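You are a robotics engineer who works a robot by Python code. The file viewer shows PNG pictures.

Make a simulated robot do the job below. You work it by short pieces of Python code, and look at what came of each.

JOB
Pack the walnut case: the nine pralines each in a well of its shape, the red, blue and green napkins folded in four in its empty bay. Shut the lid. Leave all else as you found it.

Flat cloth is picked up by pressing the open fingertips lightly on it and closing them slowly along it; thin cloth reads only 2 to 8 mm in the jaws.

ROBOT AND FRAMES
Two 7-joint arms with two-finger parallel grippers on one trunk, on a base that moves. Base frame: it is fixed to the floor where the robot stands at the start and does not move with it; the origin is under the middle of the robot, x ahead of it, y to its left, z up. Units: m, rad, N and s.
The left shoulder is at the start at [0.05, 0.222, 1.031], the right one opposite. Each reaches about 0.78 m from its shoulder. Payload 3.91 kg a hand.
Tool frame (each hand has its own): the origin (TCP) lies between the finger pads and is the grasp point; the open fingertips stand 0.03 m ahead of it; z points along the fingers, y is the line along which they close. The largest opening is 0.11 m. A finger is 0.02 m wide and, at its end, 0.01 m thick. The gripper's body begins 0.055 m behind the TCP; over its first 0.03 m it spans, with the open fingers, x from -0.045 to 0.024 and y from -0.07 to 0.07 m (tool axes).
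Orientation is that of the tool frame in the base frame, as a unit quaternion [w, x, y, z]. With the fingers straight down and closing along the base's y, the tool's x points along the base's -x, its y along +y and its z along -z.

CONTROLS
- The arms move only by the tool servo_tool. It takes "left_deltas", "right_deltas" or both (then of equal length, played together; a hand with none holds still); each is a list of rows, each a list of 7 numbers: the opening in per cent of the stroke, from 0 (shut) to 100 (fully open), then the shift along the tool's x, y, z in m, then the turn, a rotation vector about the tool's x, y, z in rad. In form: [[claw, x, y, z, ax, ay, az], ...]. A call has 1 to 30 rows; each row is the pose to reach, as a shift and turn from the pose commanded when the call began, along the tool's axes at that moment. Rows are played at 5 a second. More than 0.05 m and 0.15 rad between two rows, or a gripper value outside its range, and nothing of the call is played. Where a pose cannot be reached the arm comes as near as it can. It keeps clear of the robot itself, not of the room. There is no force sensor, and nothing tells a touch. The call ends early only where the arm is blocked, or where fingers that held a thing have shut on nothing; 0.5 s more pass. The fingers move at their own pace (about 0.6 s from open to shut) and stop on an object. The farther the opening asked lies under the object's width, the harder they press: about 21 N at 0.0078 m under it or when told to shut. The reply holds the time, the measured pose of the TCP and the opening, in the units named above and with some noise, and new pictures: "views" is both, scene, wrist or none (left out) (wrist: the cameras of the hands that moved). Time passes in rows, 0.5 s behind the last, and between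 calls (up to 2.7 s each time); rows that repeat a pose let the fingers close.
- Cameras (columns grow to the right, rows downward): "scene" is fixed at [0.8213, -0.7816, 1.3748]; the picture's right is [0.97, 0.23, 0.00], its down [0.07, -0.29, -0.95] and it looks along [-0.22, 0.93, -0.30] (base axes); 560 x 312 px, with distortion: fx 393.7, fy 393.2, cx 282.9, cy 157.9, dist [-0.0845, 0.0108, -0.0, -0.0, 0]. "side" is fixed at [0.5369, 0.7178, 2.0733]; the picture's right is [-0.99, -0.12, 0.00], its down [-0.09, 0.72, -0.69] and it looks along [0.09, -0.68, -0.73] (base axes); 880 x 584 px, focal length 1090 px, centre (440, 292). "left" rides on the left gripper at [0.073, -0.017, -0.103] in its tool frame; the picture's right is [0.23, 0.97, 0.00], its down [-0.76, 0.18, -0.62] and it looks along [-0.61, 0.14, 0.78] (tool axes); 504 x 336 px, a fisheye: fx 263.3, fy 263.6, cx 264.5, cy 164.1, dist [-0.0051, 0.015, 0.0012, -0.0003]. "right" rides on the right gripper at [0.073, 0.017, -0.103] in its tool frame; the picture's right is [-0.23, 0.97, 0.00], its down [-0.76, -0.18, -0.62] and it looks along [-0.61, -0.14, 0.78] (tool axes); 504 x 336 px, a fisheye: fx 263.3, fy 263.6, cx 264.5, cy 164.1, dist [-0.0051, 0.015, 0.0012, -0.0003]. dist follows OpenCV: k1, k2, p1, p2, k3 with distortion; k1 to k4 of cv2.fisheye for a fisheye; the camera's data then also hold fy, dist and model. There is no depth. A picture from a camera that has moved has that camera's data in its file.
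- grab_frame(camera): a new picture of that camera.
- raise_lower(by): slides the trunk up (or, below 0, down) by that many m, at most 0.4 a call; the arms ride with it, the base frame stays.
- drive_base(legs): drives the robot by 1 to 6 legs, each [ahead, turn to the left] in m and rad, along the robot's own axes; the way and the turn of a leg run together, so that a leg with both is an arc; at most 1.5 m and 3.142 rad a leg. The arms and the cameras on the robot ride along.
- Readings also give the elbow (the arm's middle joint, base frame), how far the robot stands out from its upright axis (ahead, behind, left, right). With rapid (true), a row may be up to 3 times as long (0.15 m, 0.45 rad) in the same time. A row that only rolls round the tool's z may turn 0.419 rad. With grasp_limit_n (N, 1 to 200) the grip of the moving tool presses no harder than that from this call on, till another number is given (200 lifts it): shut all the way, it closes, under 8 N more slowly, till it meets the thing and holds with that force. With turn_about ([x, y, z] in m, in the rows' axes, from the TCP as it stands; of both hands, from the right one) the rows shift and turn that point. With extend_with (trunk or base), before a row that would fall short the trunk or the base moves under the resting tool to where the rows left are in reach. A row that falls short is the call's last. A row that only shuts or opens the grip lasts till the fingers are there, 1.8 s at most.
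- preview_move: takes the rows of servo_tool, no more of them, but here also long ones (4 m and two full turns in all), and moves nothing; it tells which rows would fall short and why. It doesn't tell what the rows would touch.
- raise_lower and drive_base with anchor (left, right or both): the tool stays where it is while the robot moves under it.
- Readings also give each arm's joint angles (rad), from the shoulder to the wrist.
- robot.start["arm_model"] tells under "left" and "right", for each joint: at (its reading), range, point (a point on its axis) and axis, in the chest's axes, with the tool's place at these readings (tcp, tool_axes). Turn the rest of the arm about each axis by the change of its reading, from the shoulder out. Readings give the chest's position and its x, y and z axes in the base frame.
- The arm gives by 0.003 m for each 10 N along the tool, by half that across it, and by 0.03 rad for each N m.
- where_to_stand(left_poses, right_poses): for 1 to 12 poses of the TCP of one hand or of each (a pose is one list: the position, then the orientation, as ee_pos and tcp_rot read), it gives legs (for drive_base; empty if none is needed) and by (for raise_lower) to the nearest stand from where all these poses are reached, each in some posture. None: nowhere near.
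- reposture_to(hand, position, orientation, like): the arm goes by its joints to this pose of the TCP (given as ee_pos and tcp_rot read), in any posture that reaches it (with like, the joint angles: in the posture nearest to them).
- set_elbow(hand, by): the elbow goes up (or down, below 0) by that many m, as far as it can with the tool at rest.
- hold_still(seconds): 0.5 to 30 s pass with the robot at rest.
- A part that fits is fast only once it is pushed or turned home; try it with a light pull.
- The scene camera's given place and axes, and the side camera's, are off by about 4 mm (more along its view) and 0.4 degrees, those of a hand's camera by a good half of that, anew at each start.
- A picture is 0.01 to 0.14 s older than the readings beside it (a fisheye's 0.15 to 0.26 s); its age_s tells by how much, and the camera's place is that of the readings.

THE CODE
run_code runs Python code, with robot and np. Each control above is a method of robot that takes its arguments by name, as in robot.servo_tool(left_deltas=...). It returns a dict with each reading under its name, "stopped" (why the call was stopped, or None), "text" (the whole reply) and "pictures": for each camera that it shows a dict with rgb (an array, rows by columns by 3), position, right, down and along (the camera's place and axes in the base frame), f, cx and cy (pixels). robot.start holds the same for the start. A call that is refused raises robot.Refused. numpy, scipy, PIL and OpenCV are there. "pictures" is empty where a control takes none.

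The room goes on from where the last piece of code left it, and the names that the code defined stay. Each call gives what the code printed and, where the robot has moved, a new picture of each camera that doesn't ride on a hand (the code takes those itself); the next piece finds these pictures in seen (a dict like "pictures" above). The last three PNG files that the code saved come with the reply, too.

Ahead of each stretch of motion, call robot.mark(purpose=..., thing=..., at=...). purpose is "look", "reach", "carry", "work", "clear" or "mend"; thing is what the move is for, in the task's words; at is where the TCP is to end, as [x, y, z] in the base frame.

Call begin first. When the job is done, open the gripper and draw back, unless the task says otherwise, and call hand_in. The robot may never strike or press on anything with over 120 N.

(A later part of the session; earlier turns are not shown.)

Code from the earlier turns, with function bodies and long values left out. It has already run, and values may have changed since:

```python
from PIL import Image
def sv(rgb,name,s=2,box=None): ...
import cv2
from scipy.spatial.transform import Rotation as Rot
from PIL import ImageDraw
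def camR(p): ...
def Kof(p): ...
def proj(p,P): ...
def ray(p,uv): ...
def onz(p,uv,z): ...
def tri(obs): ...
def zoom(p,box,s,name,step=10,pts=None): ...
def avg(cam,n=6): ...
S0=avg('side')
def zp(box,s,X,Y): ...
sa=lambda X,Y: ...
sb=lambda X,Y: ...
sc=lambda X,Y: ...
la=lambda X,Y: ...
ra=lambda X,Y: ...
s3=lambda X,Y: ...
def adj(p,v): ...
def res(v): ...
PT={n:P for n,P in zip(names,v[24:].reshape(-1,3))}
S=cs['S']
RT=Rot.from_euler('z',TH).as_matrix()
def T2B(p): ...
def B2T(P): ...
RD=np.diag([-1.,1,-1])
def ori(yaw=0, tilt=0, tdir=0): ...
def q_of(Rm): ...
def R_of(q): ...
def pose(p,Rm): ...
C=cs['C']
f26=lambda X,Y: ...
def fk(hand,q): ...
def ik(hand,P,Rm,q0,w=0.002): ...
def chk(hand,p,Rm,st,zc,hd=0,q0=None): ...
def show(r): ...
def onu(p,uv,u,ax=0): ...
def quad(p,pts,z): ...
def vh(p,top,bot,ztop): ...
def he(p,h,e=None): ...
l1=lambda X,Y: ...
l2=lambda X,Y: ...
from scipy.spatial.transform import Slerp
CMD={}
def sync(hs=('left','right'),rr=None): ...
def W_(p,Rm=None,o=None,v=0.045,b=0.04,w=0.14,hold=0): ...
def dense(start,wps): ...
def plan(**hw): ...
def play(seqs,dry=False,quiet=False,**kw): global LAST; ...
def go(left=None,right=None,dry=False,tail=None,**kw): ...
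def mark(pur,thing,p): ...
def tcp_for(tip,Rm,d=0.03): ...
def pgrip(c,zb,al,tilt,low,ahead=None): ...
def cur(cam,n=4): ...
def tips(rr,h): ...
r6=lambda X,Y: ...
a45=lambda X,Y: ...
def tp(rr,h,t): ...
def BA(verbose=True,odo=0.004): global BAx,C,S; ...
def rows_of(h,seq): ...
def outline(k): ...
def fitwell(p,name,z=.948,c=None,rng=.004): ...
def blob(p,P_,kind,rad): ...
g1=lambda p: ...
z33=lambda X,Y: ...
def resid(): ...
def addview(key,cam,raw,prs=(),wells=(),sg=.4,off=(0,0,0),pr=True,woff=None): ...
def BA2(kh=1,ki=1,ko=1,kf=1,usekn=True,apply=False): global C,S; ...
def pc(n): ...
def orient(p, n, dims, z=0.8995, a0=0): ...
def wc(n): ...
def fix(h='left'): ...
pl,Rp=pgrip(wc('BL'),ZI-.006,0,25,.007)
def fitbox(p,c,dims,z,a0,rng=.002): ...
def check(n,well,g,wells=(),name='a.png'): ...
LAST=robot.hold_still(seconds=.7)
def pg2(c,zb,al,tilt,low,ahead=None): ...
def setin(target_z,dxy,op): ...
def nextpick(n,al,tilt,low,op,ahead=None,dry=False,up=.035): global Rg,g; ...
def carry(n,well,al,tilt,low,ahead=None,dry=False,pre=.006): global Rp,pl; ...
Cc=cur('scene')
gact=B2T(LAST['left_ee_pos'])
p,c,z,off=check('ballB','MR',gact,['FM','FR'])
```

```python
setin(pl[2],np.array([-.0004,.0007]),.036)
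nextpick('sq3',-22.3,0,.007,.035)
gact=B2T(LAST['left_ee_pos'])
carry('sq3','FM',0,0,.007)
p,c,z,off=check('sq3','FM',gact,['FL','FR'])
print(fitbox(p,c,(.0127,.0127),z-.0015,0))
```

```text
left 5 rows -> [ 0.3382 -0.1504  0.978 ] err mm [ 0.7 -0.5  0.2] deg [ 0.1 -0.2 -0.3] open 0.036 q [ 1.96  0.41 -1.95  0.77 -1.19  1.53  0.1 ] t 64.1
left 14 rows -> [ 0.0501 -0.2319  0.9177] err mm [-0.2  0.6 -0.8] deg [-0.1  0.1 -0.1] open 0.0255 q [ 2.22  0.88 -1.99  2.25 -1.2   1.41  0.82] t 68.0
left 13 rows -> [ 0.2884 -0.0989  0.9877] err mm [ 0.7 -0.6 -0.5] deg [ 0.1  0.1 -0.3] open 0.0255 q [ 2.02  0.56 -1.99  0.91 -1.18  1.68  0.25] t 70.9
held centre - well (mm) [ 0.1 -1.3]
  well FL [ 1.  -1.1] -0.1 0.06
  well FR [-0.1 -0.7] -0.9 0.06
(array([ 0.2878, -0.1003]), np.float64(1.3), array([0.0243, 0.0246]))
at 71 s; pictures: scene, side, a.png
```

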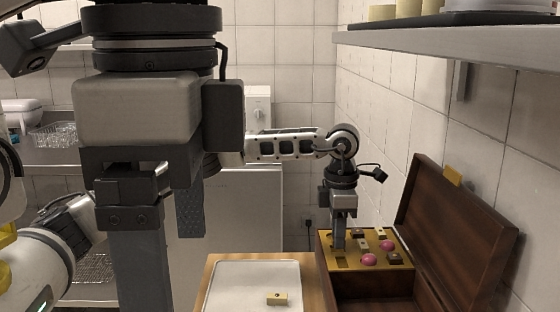

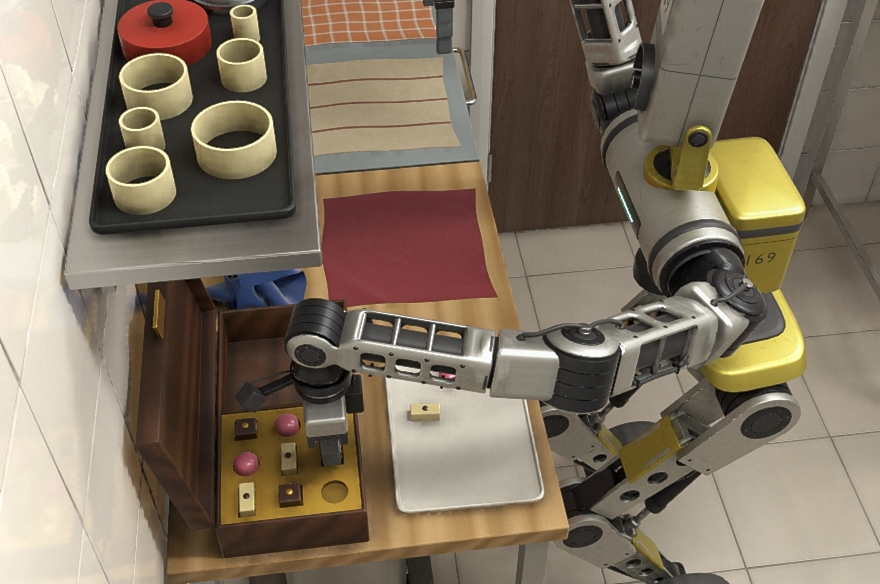

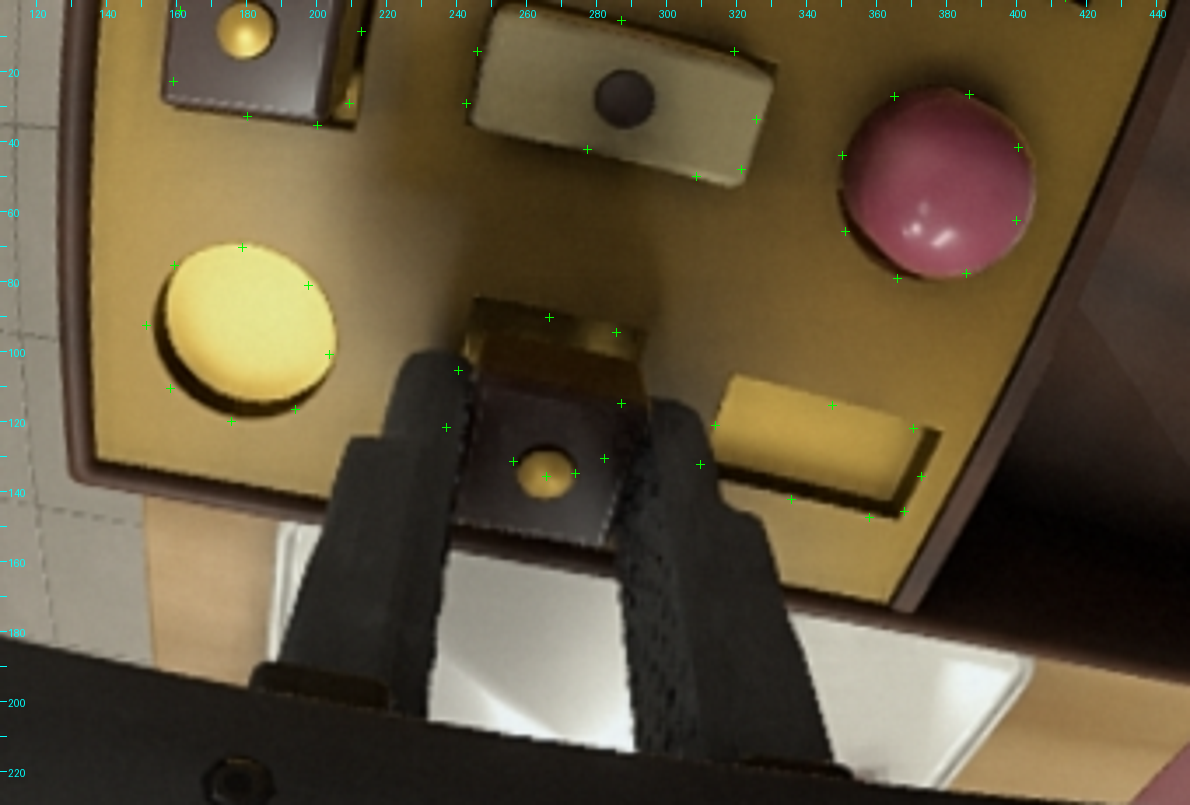

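```python
setin(pl[2],np.array([.0003,.0005]),.033)
nextpick('ballC',-25,0,.005,.039)
gact=B2T(LAST['left_ee_pos'])
carry('ballC','FL',-42,0,.005)
p,c,z,off=check('ballC','FL',gact,['FR'])
```

```text
left 5 rows -> [ 0.2885 -0.0978  0.9769] err mm [ 0.5 -0.   0.2] deg [ 0.   0.1 -0.2] open 0.0335 q [ 2.01  0.57 -1.99  0.93 -1.18  1.66  0.26] t 72.2
left 13 rows -> [ 0.1191 -0.248   0.9161] err mm [ 0.1  0.2 -0.4] deg [ 0.3 -0.1 -0.4] open 0.0291 q [ 2.12  0.73 -1.97  1.97 -1.21  1.41  0.65] t 75.4
left 13 rows -> [ 0.2894 -0.0459  0.9858] err mm [ 0.7 -0.3 -0.4] deg [ 0.2  0.  -0.2] open 0.0291 q [ 1.97  0.61 -1.92  0.79 -1.26  1.73 -0.62] t 78.5
held centre - well (mm) [ 0.7 -1.1]
  well FR [-1.2 -0.8] 0.4 0.06
at 78 s; pictures: scene, side, a.png
```

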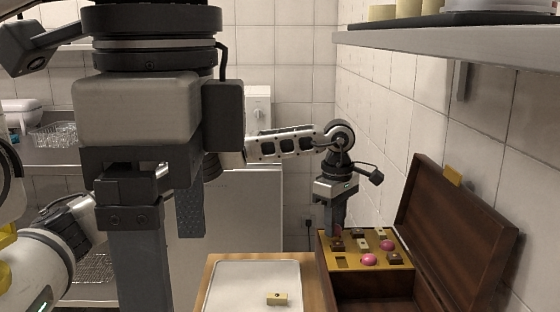

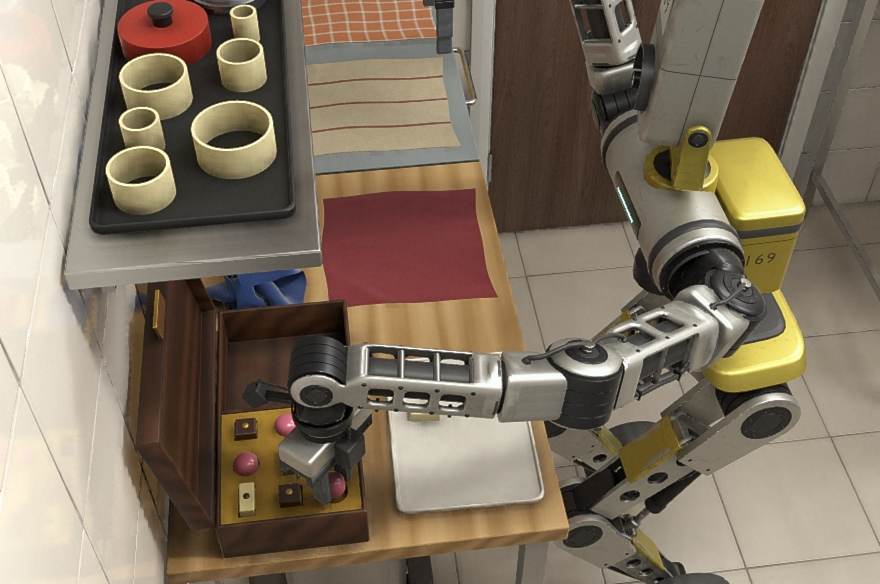

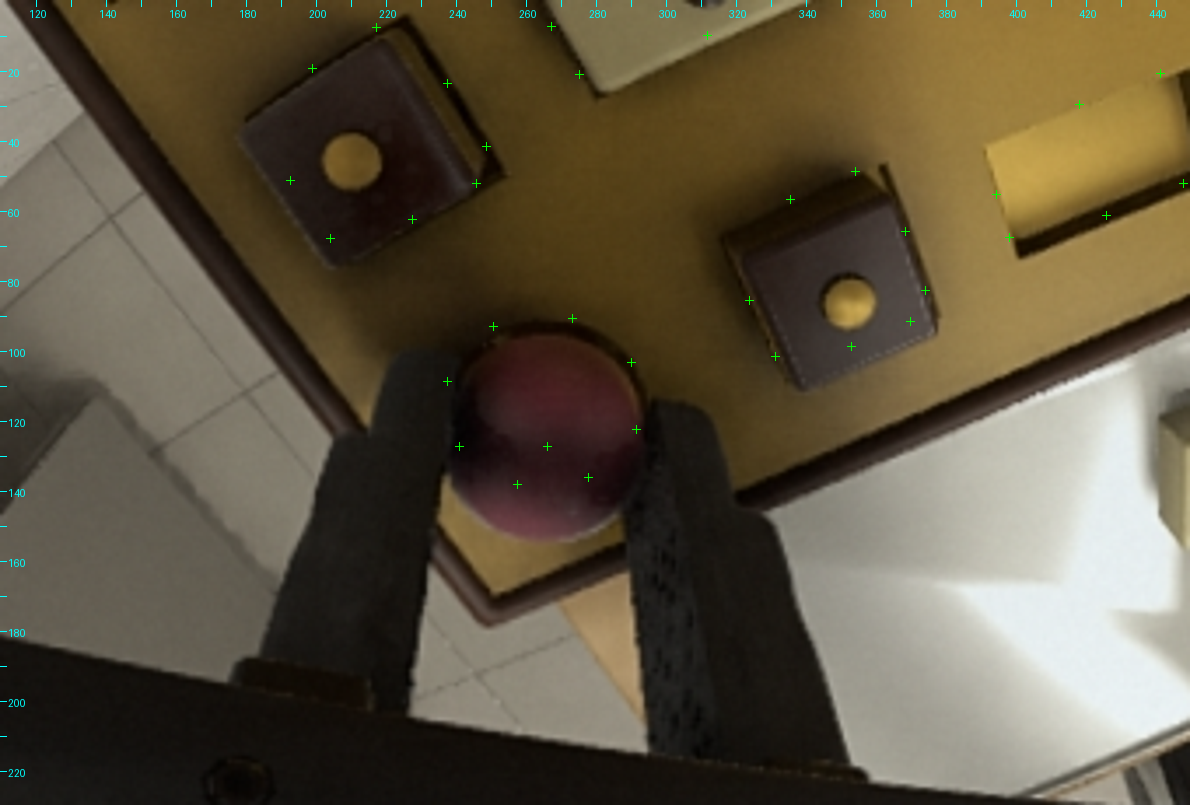

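```python
setin(pl[2],np.array([-.001,.0007]),.035)
nextpick('bar_c',-5.5,0,.007,.028)
gact=B2T(LAST['left_ee_pos'])
carry('bar_c','FR',-90,0,.007,dry=True)
carry('bar_c','FR',-90,0,.007)
p,c,z,off=check('bar_c','FR',gact,[])
print(fitbox(p,c,(.0083,.0195),z-.0015,0))
```

```text
left 5 rows -> [ 0.2883 -0.0451  0.9769] err mm [ 0.7 -0.2  0.2] deg [ 0.1  0.1 -0.2] open 0.0351 q [ 1.96  0.62 -1.92  0.82 -1.26  1.71 -0.61] t 79.7
left 13 rows -> [ 0.1601 -0.1904  0.9182] err mm [ 0.  -0.  -0.3] deg [ 0.2  0.1 -0.1] open 0.0176 q [ 2.12  0.8  -2.03  1.8  -1.22  1.45  0.76] t 83.2
18 rows; every row is in reach
left 18 rows -> [ 0.2897 -0.153   0.9878] err mm [ 0.5 -0.7 -0.4] deg [ 0.2 -0.  -0.2] open 0.0175 q [ 1.96  0.5  -1.82  0.96 -1.26  1.72 -1.17] t 87.1
held centre - well (mm) [-0.  -1.5]
(array([ 0.2884, -0.1538]), np.float64(1.3), array([0.0166, 0.0401]))
at 87 s; pictures: scene, side, a.png
```

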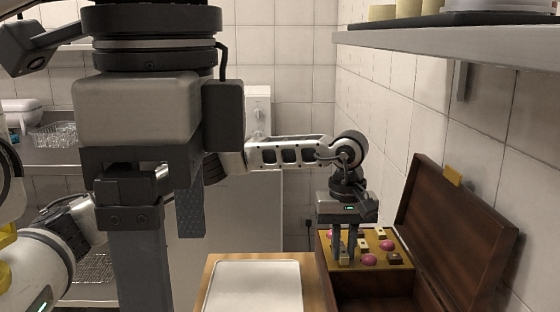

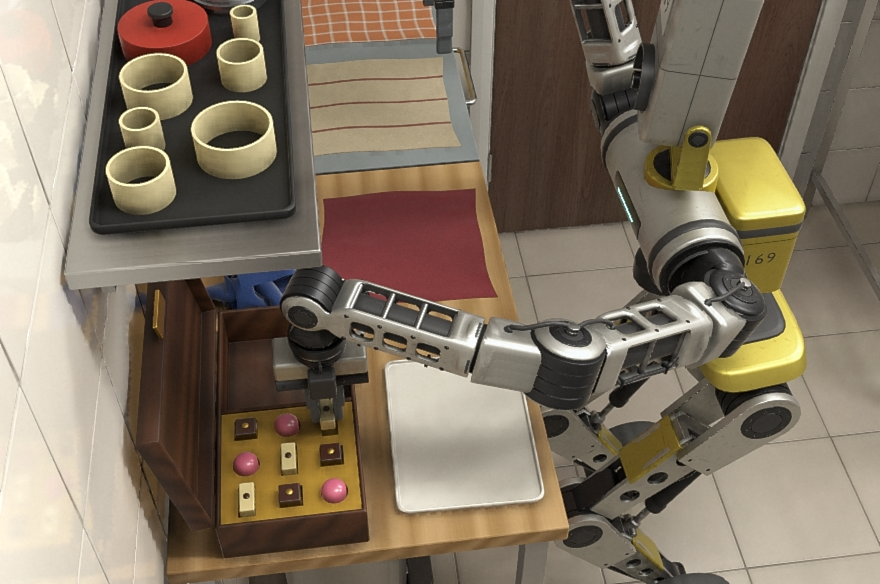

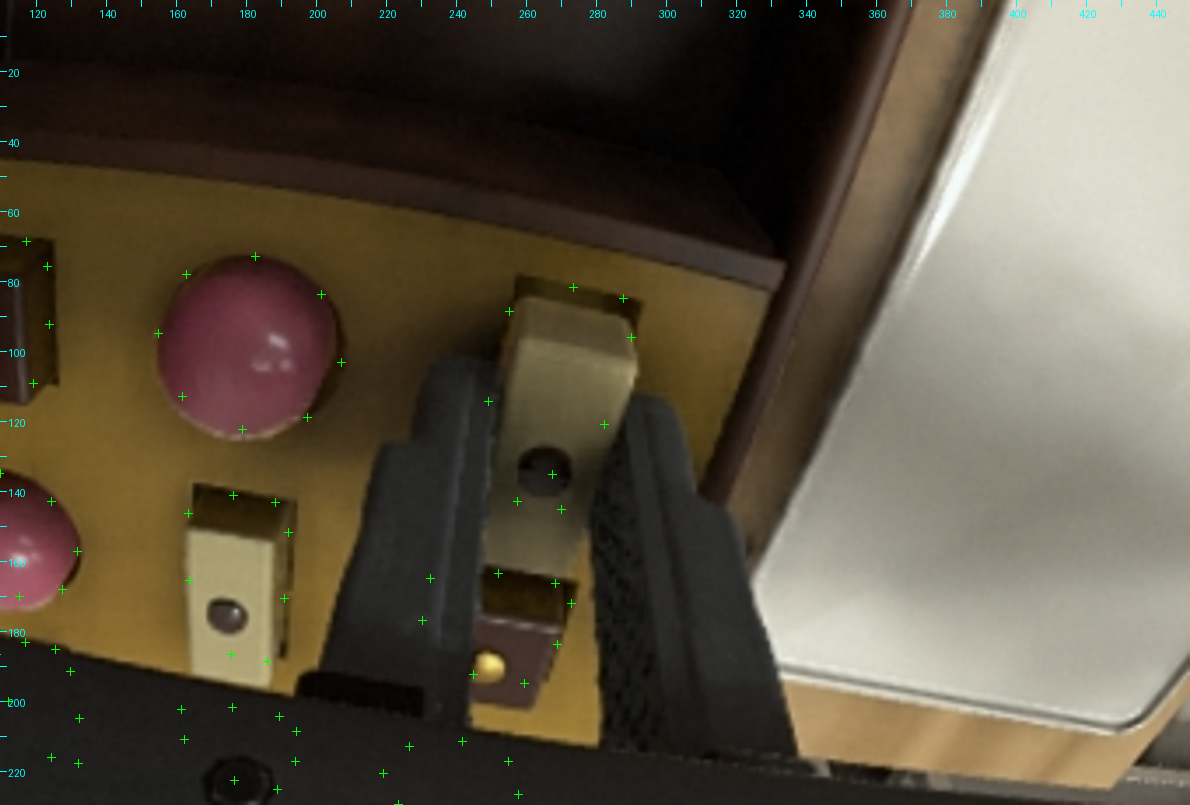

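```python
setin(pl[2],np.array([-.0009,.0011]),.025)
ZTAB=.8773
def topview(p,u0,u1,v0,v1,z=ZTAB+.002,res=.0005,name=None,pts=None,grid=.05):
    # map seen from above: up = away from the robot (+u), left = +v
    us=np.arange(u1,u0,-res); vs=np.arange(v1,v0,-res); U,V=np.meshgrid(us,vs,indexing='ij')
    uv=proj(p,T2B(np.c_[U.ravel(),V.ravel(),np.full(U.size,z)])).astype(np.float32)
    im=cv2.remap(p['rgb'],uv[:,0].reshape(U.shape),uv[:,1].reshape(U.shape),cv2.INTER_CUBIC)
    I=Image.fromarray(im); d=ImageDraw.Draw(I)
    for u in np.arange(np.ceil(u0/grid)*grid,u1,grid):
        d.text((2,(u1-u)/res-5),'%.2f'%u,fill=(0,255,255))
        for v_ in np.arange(np.ceil(v0/grid)*grid,v1,grid):
            X,Y=(v1-v_)/res,(u1-u)/res; d.line([X-3,Y,X+3,Y],fill=(0,255,255)); d.line([X,Y-3,X,Y+3],fill=(0,255,255))
    for v_ in np.arange(np.ceil(v0/grid)*grid,v1,grid): d.text(((v1-v_)/res-14,2),'%.2f'%v_,fill=(0,255,255))
    if pts is not None:
        for q in pts:
            X,Y=(v1-q[1])/res,(u1-q[0])/res; d.ellipse([X-4,Y-4,X+4,Y+4],outline=(0,255,0))
    if name: I.save(name)
    return im
Sp=dict(S); Sp['rgb']=S0['rgb']
topview(Sp,-.03,.35,-.75,-.33,name='a.png')
R4=cur('right'); topview(R4,0,.52,-.78,-.33,name='b.png')
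```

```text
left 5 rows -> [ 0.2888 -0.1522  0.9769] err mm [ 0.5 -1.   0.2] deg [ 0.2 -0.  -0.2] open 0.0245 q [ 1.94  0.52 -1.82  0.99 -1.27  1.7  -1.16] t 88.4
at 88 s; pictures: scene, side, a.png, b.png
```

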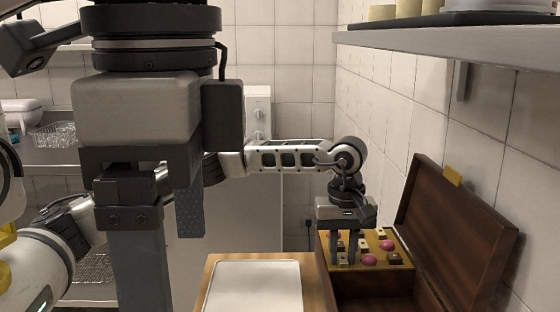

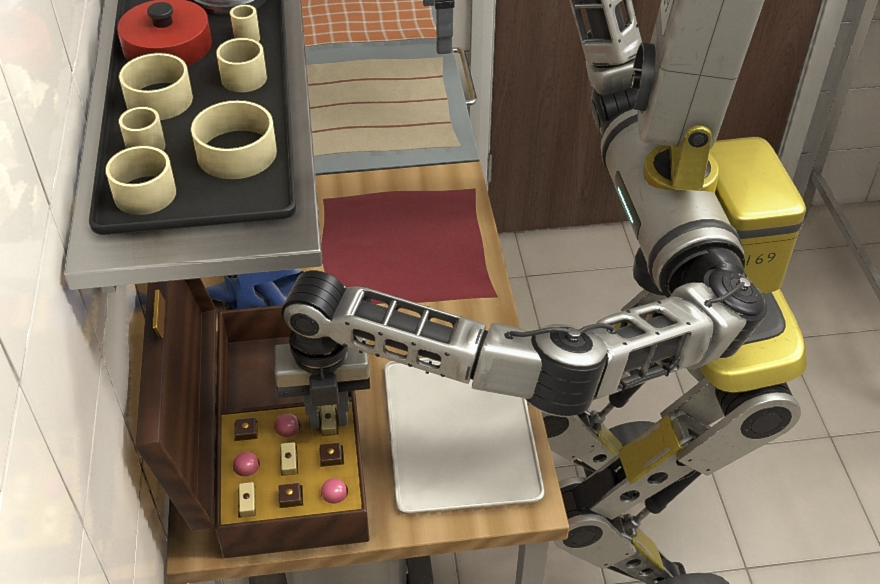

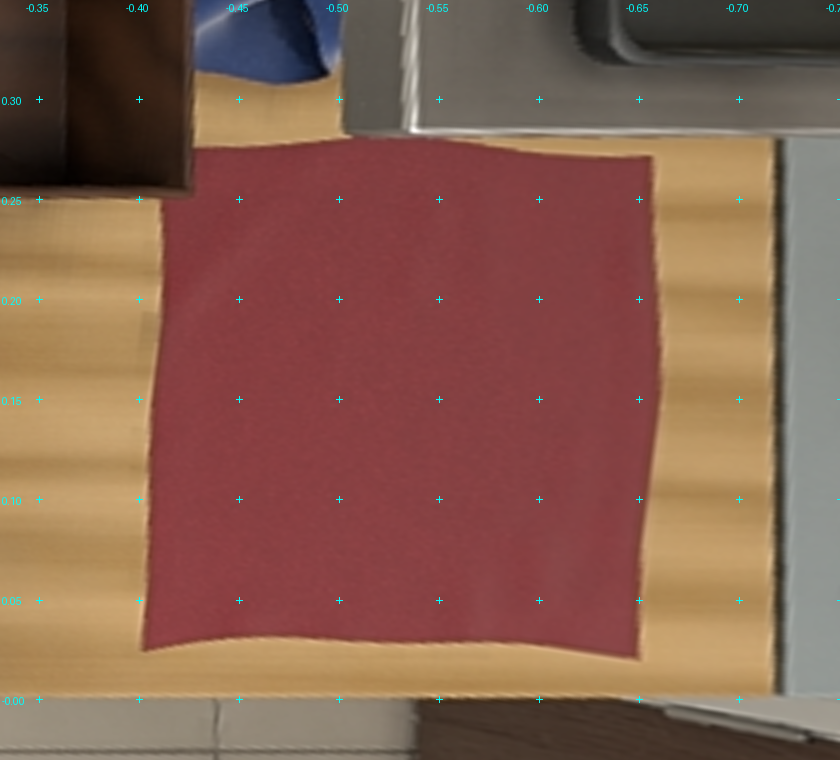

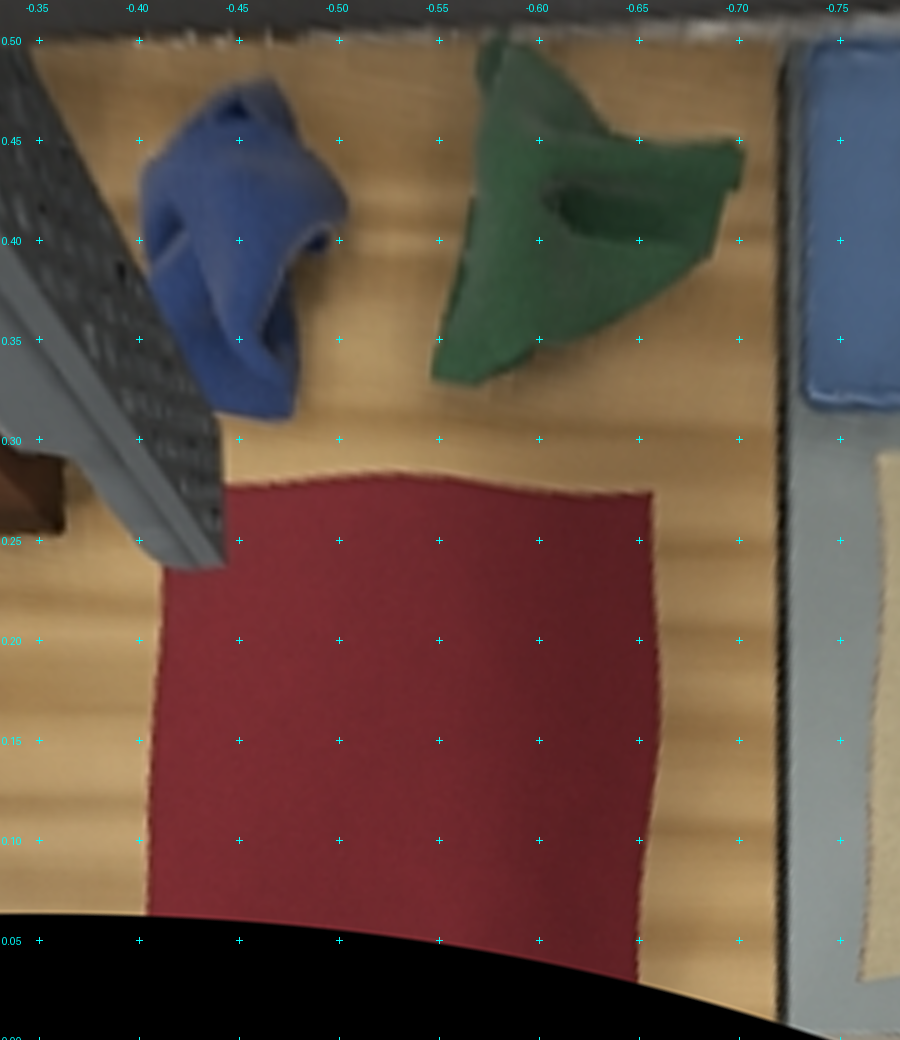

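```python
mark('clear','praline',CMD['left'][0]+[0,0,.09])
LAST=robot.raise_lower(by=.09); show(LAST); sync()
def tipW(tip,Rm,**k): return W_(tcp_for(tip,Rm),Rm,**k)
ZP=.8765
Rv=ori(90)
pinL=np.array([.275-.024,-.410-.013,ZP]); pinR=np.array([.272-.024,-.657+.013,ZP])
wl=[W_([.27,-.30,1.03],Rv,.036),tipW(pinL+[0,0,.03],Rv,o=.036,b=.01)]
wr=[W_([.17,-.63,1.10],ori(60),.06),tipW(pinR+[0,0,.03],Rv,o=.036,b=.01)]
go(left=wl,right=wr,dry=True)
def foldpath(pin,end,Rm0,Rm1,h=.08,n=6,v=.03):
    out=[]
    for t in np.linspace(0,1,n+1)[1:]:
        a=np.pi*t; s_=(1-np.cos(a))/2*.6+t*.4
        p_=pin+(end-pin)*s_+np.array([0,0,h*np.sin(a)**.9 if t<1 else 0])
        Rm=Slerp([0,1],Rot.from_matrix([Rm0,Rm1]))(min(1,t*1.1)).as_matrix()
        out.append(tipW(p_,Rm,v=v,b=.03))
    return out
endL=np.array([.025+.036,-.4015-.013,.892]); endR=np.array([.0205+.036,-.650+.013,.892])
for t in (15,25):
    go(left=wl+foldpath(pinL,endL,Rv,ori(90,t,0)),right=wr+foldpath(pinR,endR,Rv,ori(90,t,0)),dry=True)
```

```text
left [ 0.2887 -0.1516  1.0647] open 0.0245 q [ 1.95  0.52 -1.84  0.99 -1.26  1.69 -1.16] elb [ 0.02 -0.06  1.21]
right [ 0.0908 -0.6035  1.3436] open 0.11 q [ 2.92  0.35 -2.4   1.15 -0.45  2.01 -2.64] elb [-0.13 -0.73  1.39]
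t 90.1 base [-0.268 -0.417] 2.0 chest z 1.1207 out [0.62, 0.29, 0.42, 0.38]
13 rows; right hand would fall short: row 7, 8, 9, 10, 11, 12, 13 (row 7: joint 6, 7 at its end (1 is at the shoulder); short by 0.006 m and 0.017 rad; another posture of the arm reaches the last pose; with extend_with the robot looks for a place from which the rows are in reach)
21 rows; right hand would fall short: row 7, 8, 9, 10, 11, 12, 13, 14, 15, 16, 17, 18, 19, 20, 21 (row 7: joint 6, 7 at its end (1 is at the shoulder); short by 0.011 m and 0.052 rad; the last pose is in reach with the trunk moved by 0.05 m; with extend_with the robot looks for a place from which the rows are in reach)
21 rows; right hand would fall short: row 7, 8, 9, 10, 11, 12, 13, 14, 15, 16, 17, 18, 19, 20, 21 (row 7: joint 6, 7 at its end (1 is at the shoulder); short by 0.015 m and 0.07 rad; the last pose is in reach with the trunk moved by -0.2 m; with extend_with the robot looks for a place from which the rows are in reach)
at 90 s; pictures: scene, side
```

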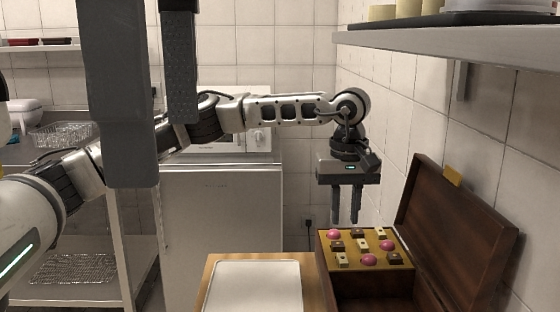

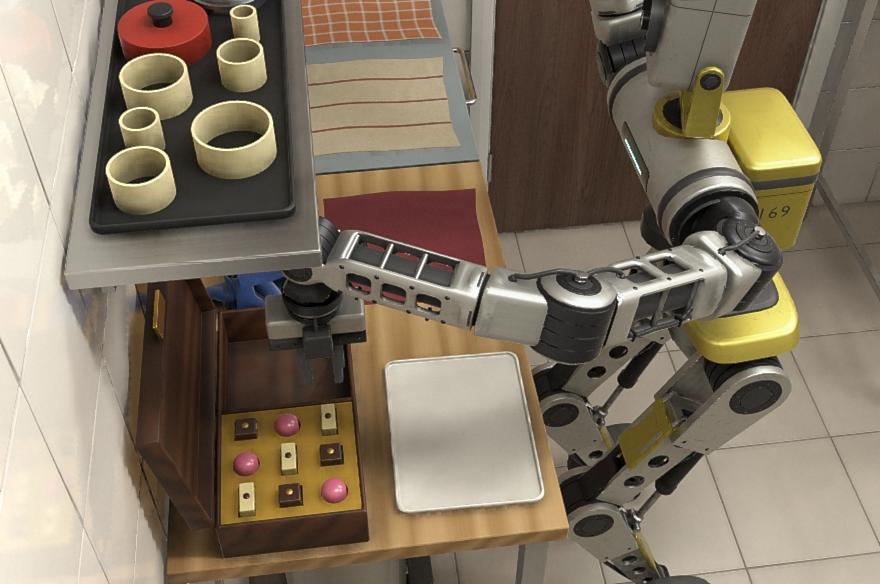

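```python
def ori2(yaw,tu=0,tv=0):
    # fingers tipped by tu toward +u and by tv toward +v
    return RT@Rot.from_euler('y',-tu,degrees=True).as_matrix()@Rot.from_euler('x',tv,degrees=True).as_matrix()@Rot.from_euler('z',yaw,degrees=True).as_matrix()@RD
print((RT.T@ori2(90,20,5))[:,2])
for yw,tv in ((90,0),(100,3)):
  RL,RR=ori2(yw,0,-tv),ori2(-yw,0,tv)
  wl=[W_([.27,-.30,1.03],RL,.036),tipW(pinL+[0,0,.03],RL,o=.036,b=.01)]
  wr=[W_([.17,-.64,1.10],ori(-55),.06),tipW(pinR+[0,0,.03],RR,o=.036,b=.01)]
  for t in (15,25):
    go(left=wl+foldpath(pinL,endL,RL,ori2(yw,t,-tv)),right=wr+foldpath(pinR,endR,RR,ori2(-yw,t,tv)),dry=True)
```

```text
[ 0.34071865  0.08715574 -0.93611681]
21 rows; right hand would fall short: row 21 (row 21: joint 4 at its end (1 is at the shoulder); short by 0.015 m and 0.017 rad; the last pose is in reach with the trunk moved by 0.05 m; with extend_with the robot looks for a place from which the rows are in reach)
22 rows; right hand would fall short: row 20, 21, 22 (row 20: joint 4 at its end (1 is at the shoulder); short by 0.016 m and 0.035 rad; the last pose is in reach with the trunk moved by -0.2 m; with extend_with the robot looks for a place from which the rows are in reach)
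23 rows; right hand would fall short: row 23 (row 23: joint 4 at its end (1 is at the shoulder); short by 0.015 m and 0.017 rad; the last pose is in reach with the trunk moved by 0.05 m; with extend_with the robot looks for a place from which the rows are in reach)
23 rows; right hand would fall short: row 21, 22, 23 (row 21: joint 4 at its end (1 is at the shoulder); short by 0.016 m and 0.035 rad; the last pose is in reach with the trunk moved by -0.2 m; with extend_with the robot looks for a place from which the rows are in reach)
at 90 s; pictures: scene, side
```

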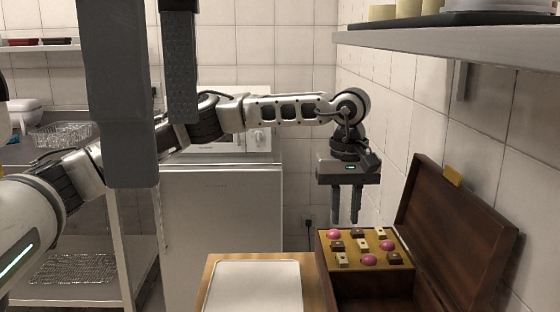

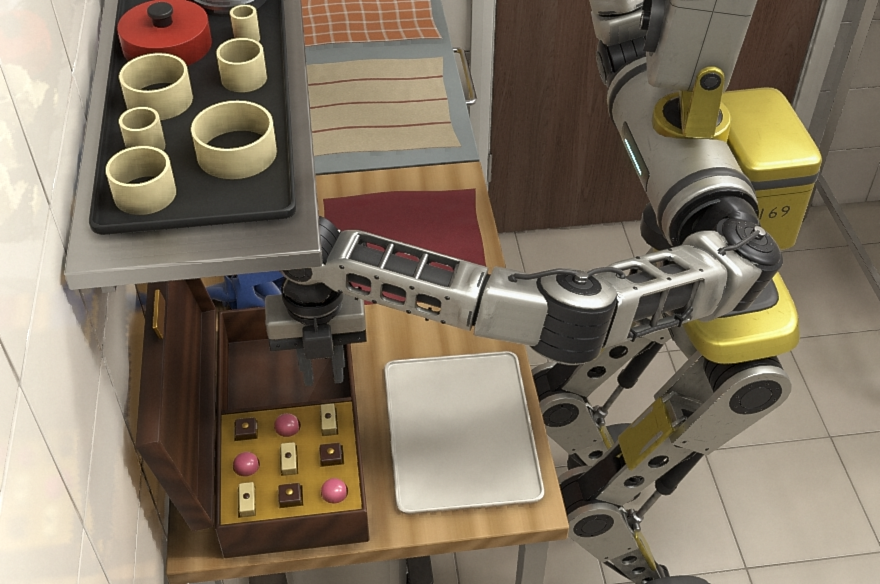

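```python
mark('reach','red napkin',pinL+[0,0,.03])
LAST=robot.raise_lower(by=.10,anchor='both'); show(LAST); sync()
RL,RR=ori2(95,0,-3),ori2(-95,0,3)
wl=[W_([.26,-.33,1.03],RL,.036),tipW(pinL+[0,0,.025],RL,o=.036,b=.01)]
wr=[W_([.17,-.65,1.10],ori(-55),.06),tipW(pinR+[0,0,.025],RR,o=.036,b=.01)]
for t in (15,22):
    rr=go(left=wl+foldpath(pinL,endL,RL,ori2(95,t,-3)),right=wr+foldpath(pinR,endR,RR,ori2(-95,t,8)),dry=True)
rr=go(left=wl,right=wr,dry=True)
if 'every row' in rr['text']:
    go(left=wl,right=wr)
    Lp=cur('left'); Rp_=cur('right')
    zoom(Lp,(100,0,440,230),3,'a.png',pts=proj(Lp,tips(LAST,'left'))); zoom(Rp_,(100,0,440,230),3,'b.png',pts=proj(Rp_,tips(LAST,'right')))
```

```text
left [ 0.2887 -0.1516  1.0656] open 0.0245 q [ 1.8   0.58 -1.88  1.12 -1.32  1.49 -1.11] elb [ 0.02 -0.04  1.27]
right [ 0.0905 -0.6037  1.343 ] open 0.11 q [ 2.96  0.49 -2.46  1.6  -0.5   1.69 -2.53] elb [-0.14 -0.77  1.48]
t 92.2 base [-0.268 -0.417] 2.0 chest z 1.2202 out [0.62, 0.29, 0.44, 0.43]
22 rows; every row is in reach
22 rows; every row is in reach
14 rows; every row is in reach
left 14 rows -> [ 0.2508 -0.4214  0.932 ] err mm [-0.2 -0.   0.5] deg [-0.   0.  -0.3] open 0.0357 q [ 1.53  0.01 -1.91  1.   -1.38  1.23 -0.56] t 95.5
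right 14 rows -> [ 0.2473 -0.645   0.9318] err mm [-0.7  0.5  0.3] deg [0.  0.3 0.1] open 0.0351 q [ 1.74  0.67 -2.19  1.42 -1.29  1.06 -0.82] t 95.5
at 96 s; pictures: scene, side, a.png, b.png
```

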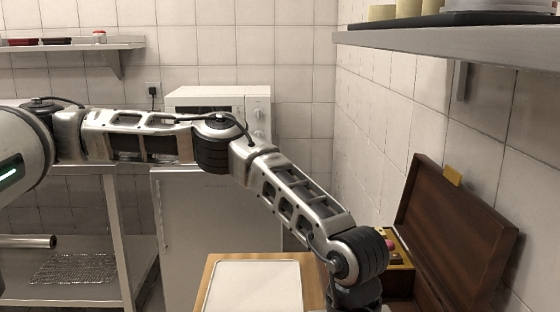

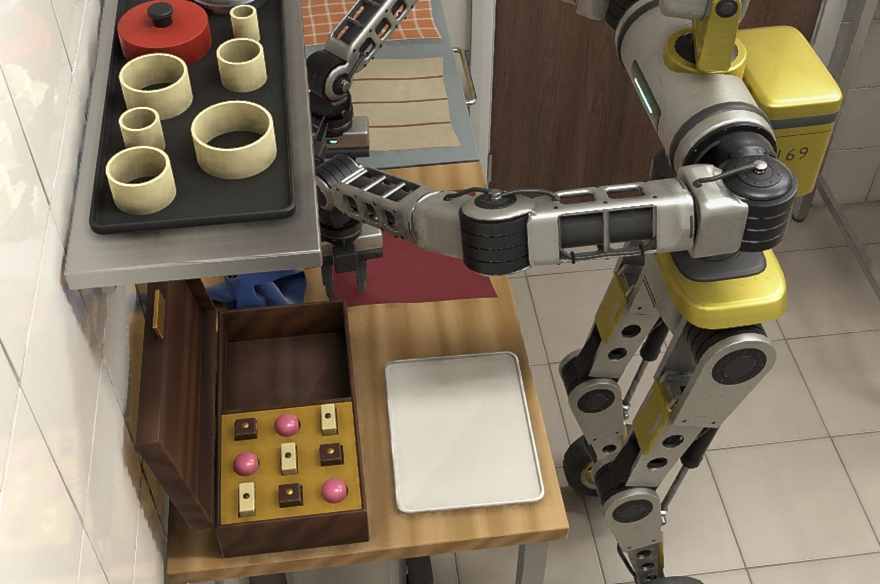

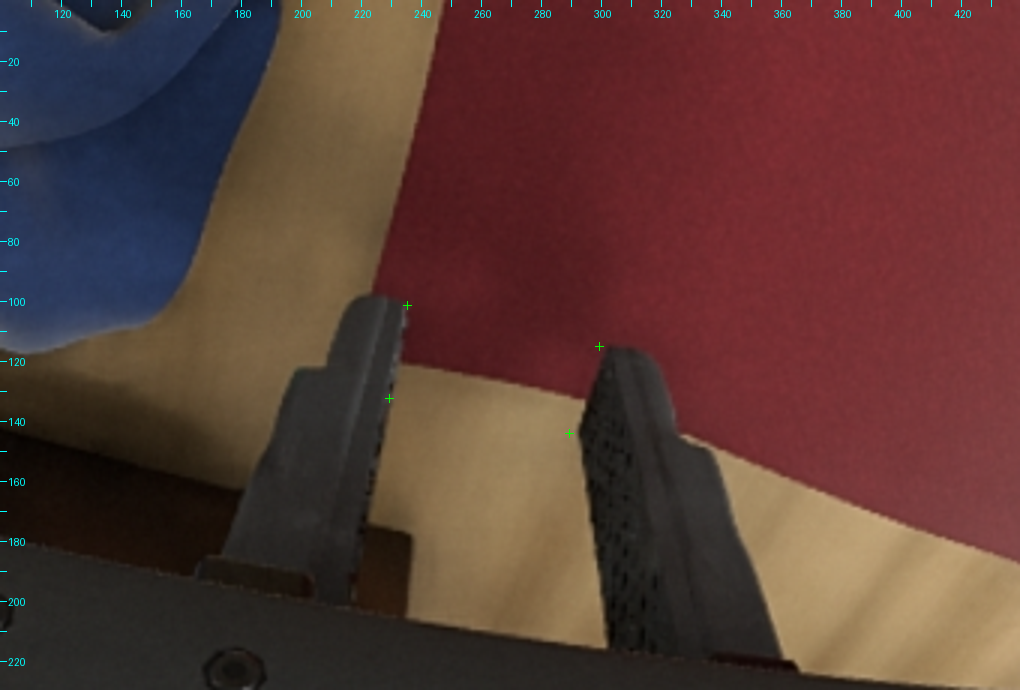

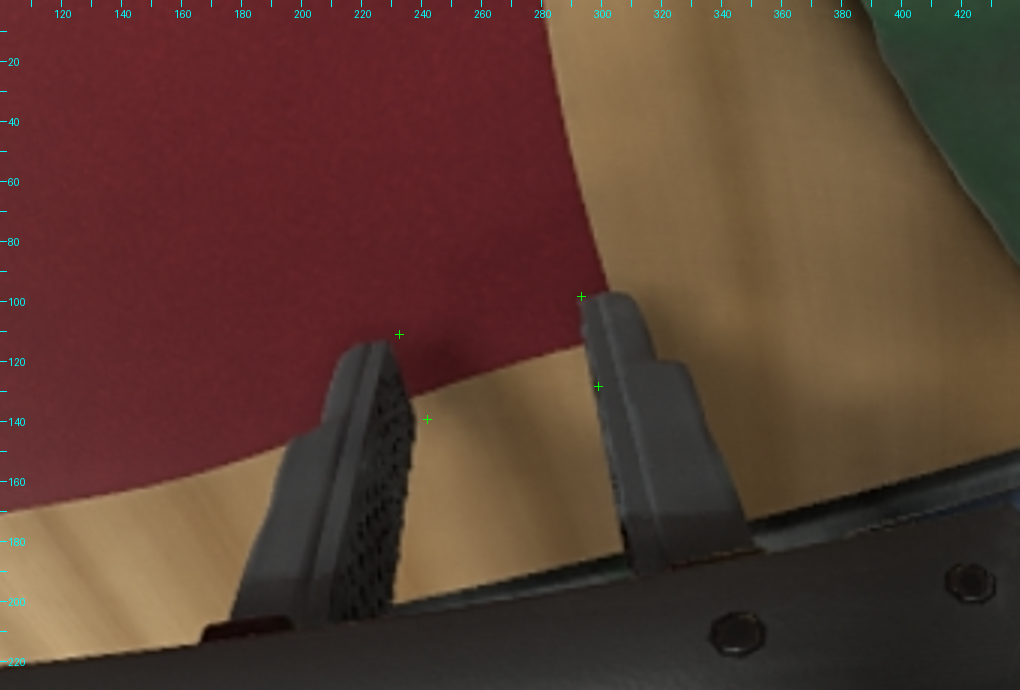

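```python
def press_close(steps=(.030,.024,.018,.012,0.,0.),**tgt):
    sq=plan(**{h:[tipW(t[0],t[1],v=.012)] for h,t in tgt.items()})
    for h in sq: sq[h].append(sq[h][-1])
    play(sq,grasp_limit_n=200)
    play({h:[CMD[h][:2]+(o,) for o in steps] for h in tgt})
def both(s=3,box=(100,0,440,230),hs=('left','right')):
    global Lp,Rp_
    if 'left' in hs: Lp=cur('left'); zoom(Lp,box,s,'a.png',step=20)
    if 'right' in hs: Rp_=cur('right'); zoom(Rp_,box,s,'b.png',step=20)
mark('reach','red napkin',tcp_for(pinL,RL))
press_close(left=(pinL,RL),right=(pinR,RR))
both()
```

```text
left 5 rows -> [ 0.2505 -0.4215  0.9116] err mm [-0.5 -0.   5.1] deg [ 0.1 -0.2 -0.3] open 0.0357 q [ 1.49 -0.01 -1.92  0.96 -1.4   1.19 -0.58] t 96.6
right 5 rows -> [ 0.247  -0.6449  0.9116] err mm [-1.   0.6  5.1] deg [-0.1 -0.2  0.1] open 0.035 q [ 1.68  0.65 -2.19  1.39 -1.31  1.02 -0.82] t 96.6
left 6 rows -> [ 0.2508 -0.4223  0.9115] err mm [-0.2 -0.8  5. ] deg [-0.  -0.2 -0.3] open 0.0023 q [ 1.49 -0.01 -1.92  0.95 -1.4   1.2  -0.58] t 103.6
right 6 rows -> [ 0.2477 -0.6446  0.9117] err mm [-0.3  1.   5.2] deg [ 0.1 -0.2  0.1] open 0.0024 q [ 1.68  0.66 -2.19  1.39 -1.31  1.02 -0.82] t 103.6
at 104 s; pictures: scene, side, a.png, b.png
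```

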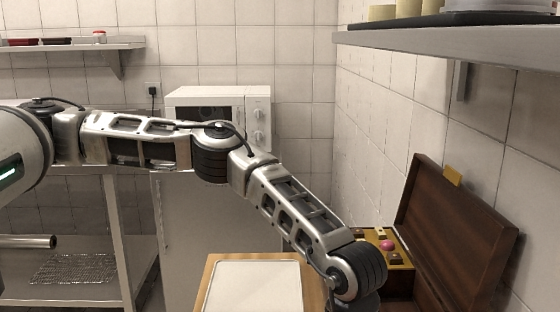

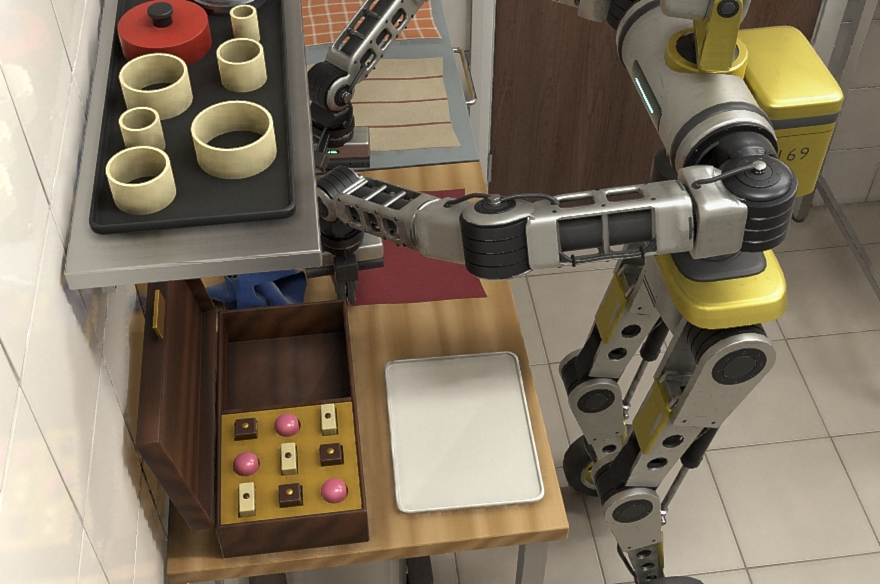

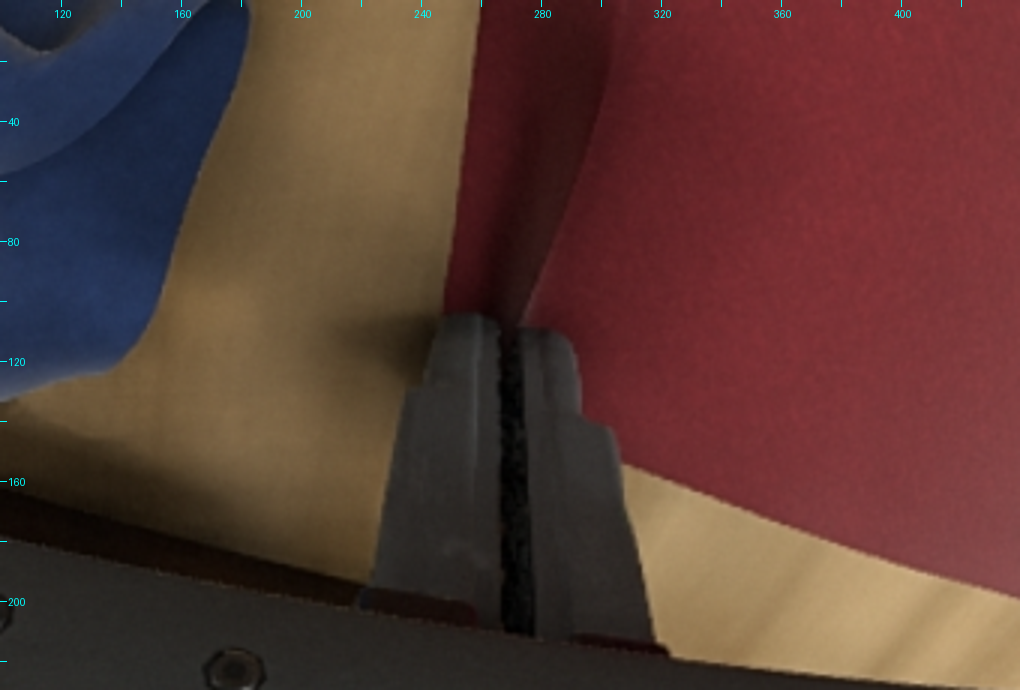

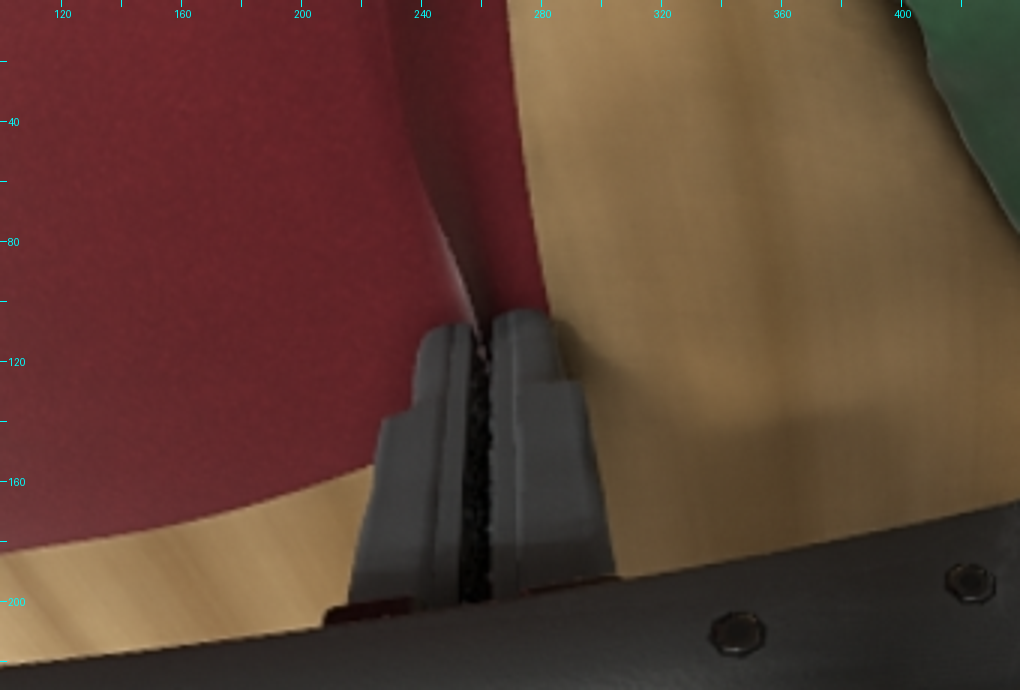

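```python
Sp=cur('side'); topview(Sp,-.03,.35,-.75,-.33,name='c.png')
topview(Lp,-.03,.35,-.75,-.33,name='a.png',res=.0007);topview(Rp_,-.03,.35,-.75,-.33,name='b.png',res=.0007)
```

```text
at 104 s; pictures: c.png, a.png, b.png
```

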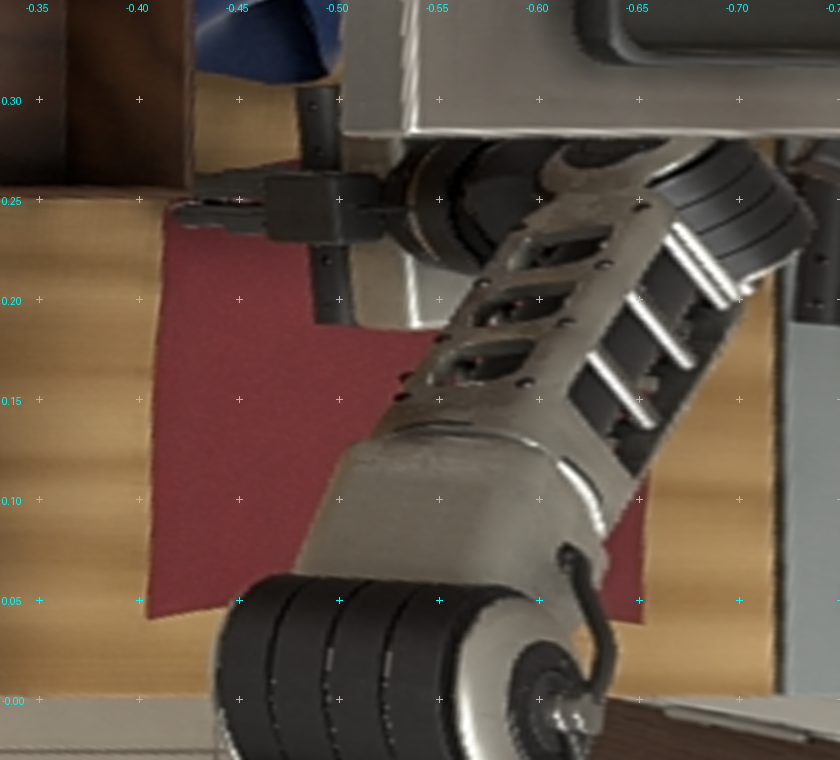

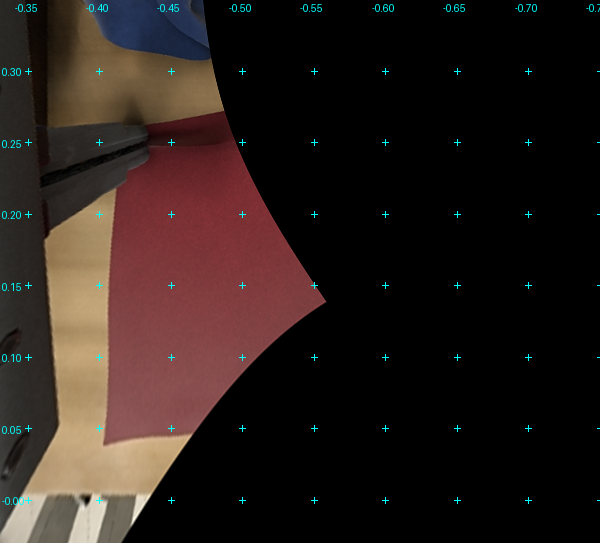

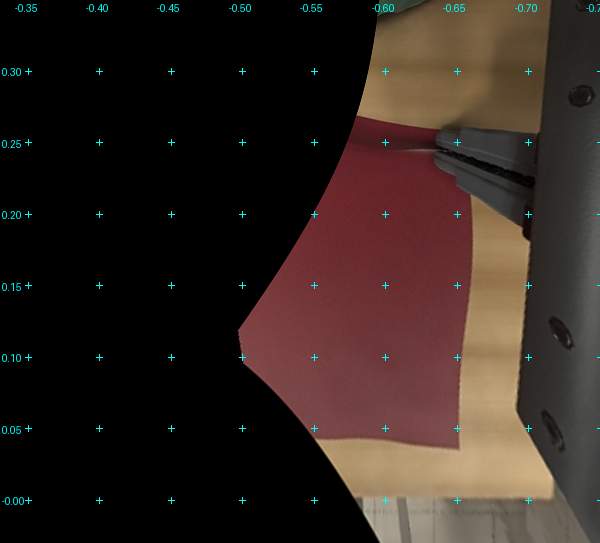

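```python
ZP=.879
endL=np.array([.040+.038,-.403-.013,.894]); endR=np.array([.037+.038,-.652+.013,.894])
RL1,RR1=ori2(92,22,-3),ori2(-92,22,8)
wl=foldpath(pinL+[0,0,.004],endL,RL,RL1,v=.025); wr=foldpath(pinR+[0,0,.004],endR,RR,RR1,v=.025)
rr=go(left=wl,right=wr,dry=True)
mark('work','red napkin',tcp_for(endL,RL1))
go(left=wl,right=wr)
both(2.2,(0,0,504,240))
Sp=cur('side'); zoom(Sp,(300,130,540,330),4,'c.png')
```

```text
12 rows; every row is in reach
left 12 rows -> [ 0.0655 -0.4149  0.9234] err mm [-1.2 -0.4  1.6] deg [-0.2  0.3 -0.1] open 0.0023 q [ 1.71  0.1  -2.14  2.09 -2.14  1.15  0.61] t 106.5
right 12 rows -> [ 0.0632 -0.6417  0.9222] err mm [-0.7  1.4  0.7] deg [-0.   0.2 -0.1] open 0.0023 q [ 1.61  1.27 -2.2   2.44 -2.43  0.97 -0.09] t 106.5
at 106 s; pictures: scene, side, a.png, b.png, c.png
```

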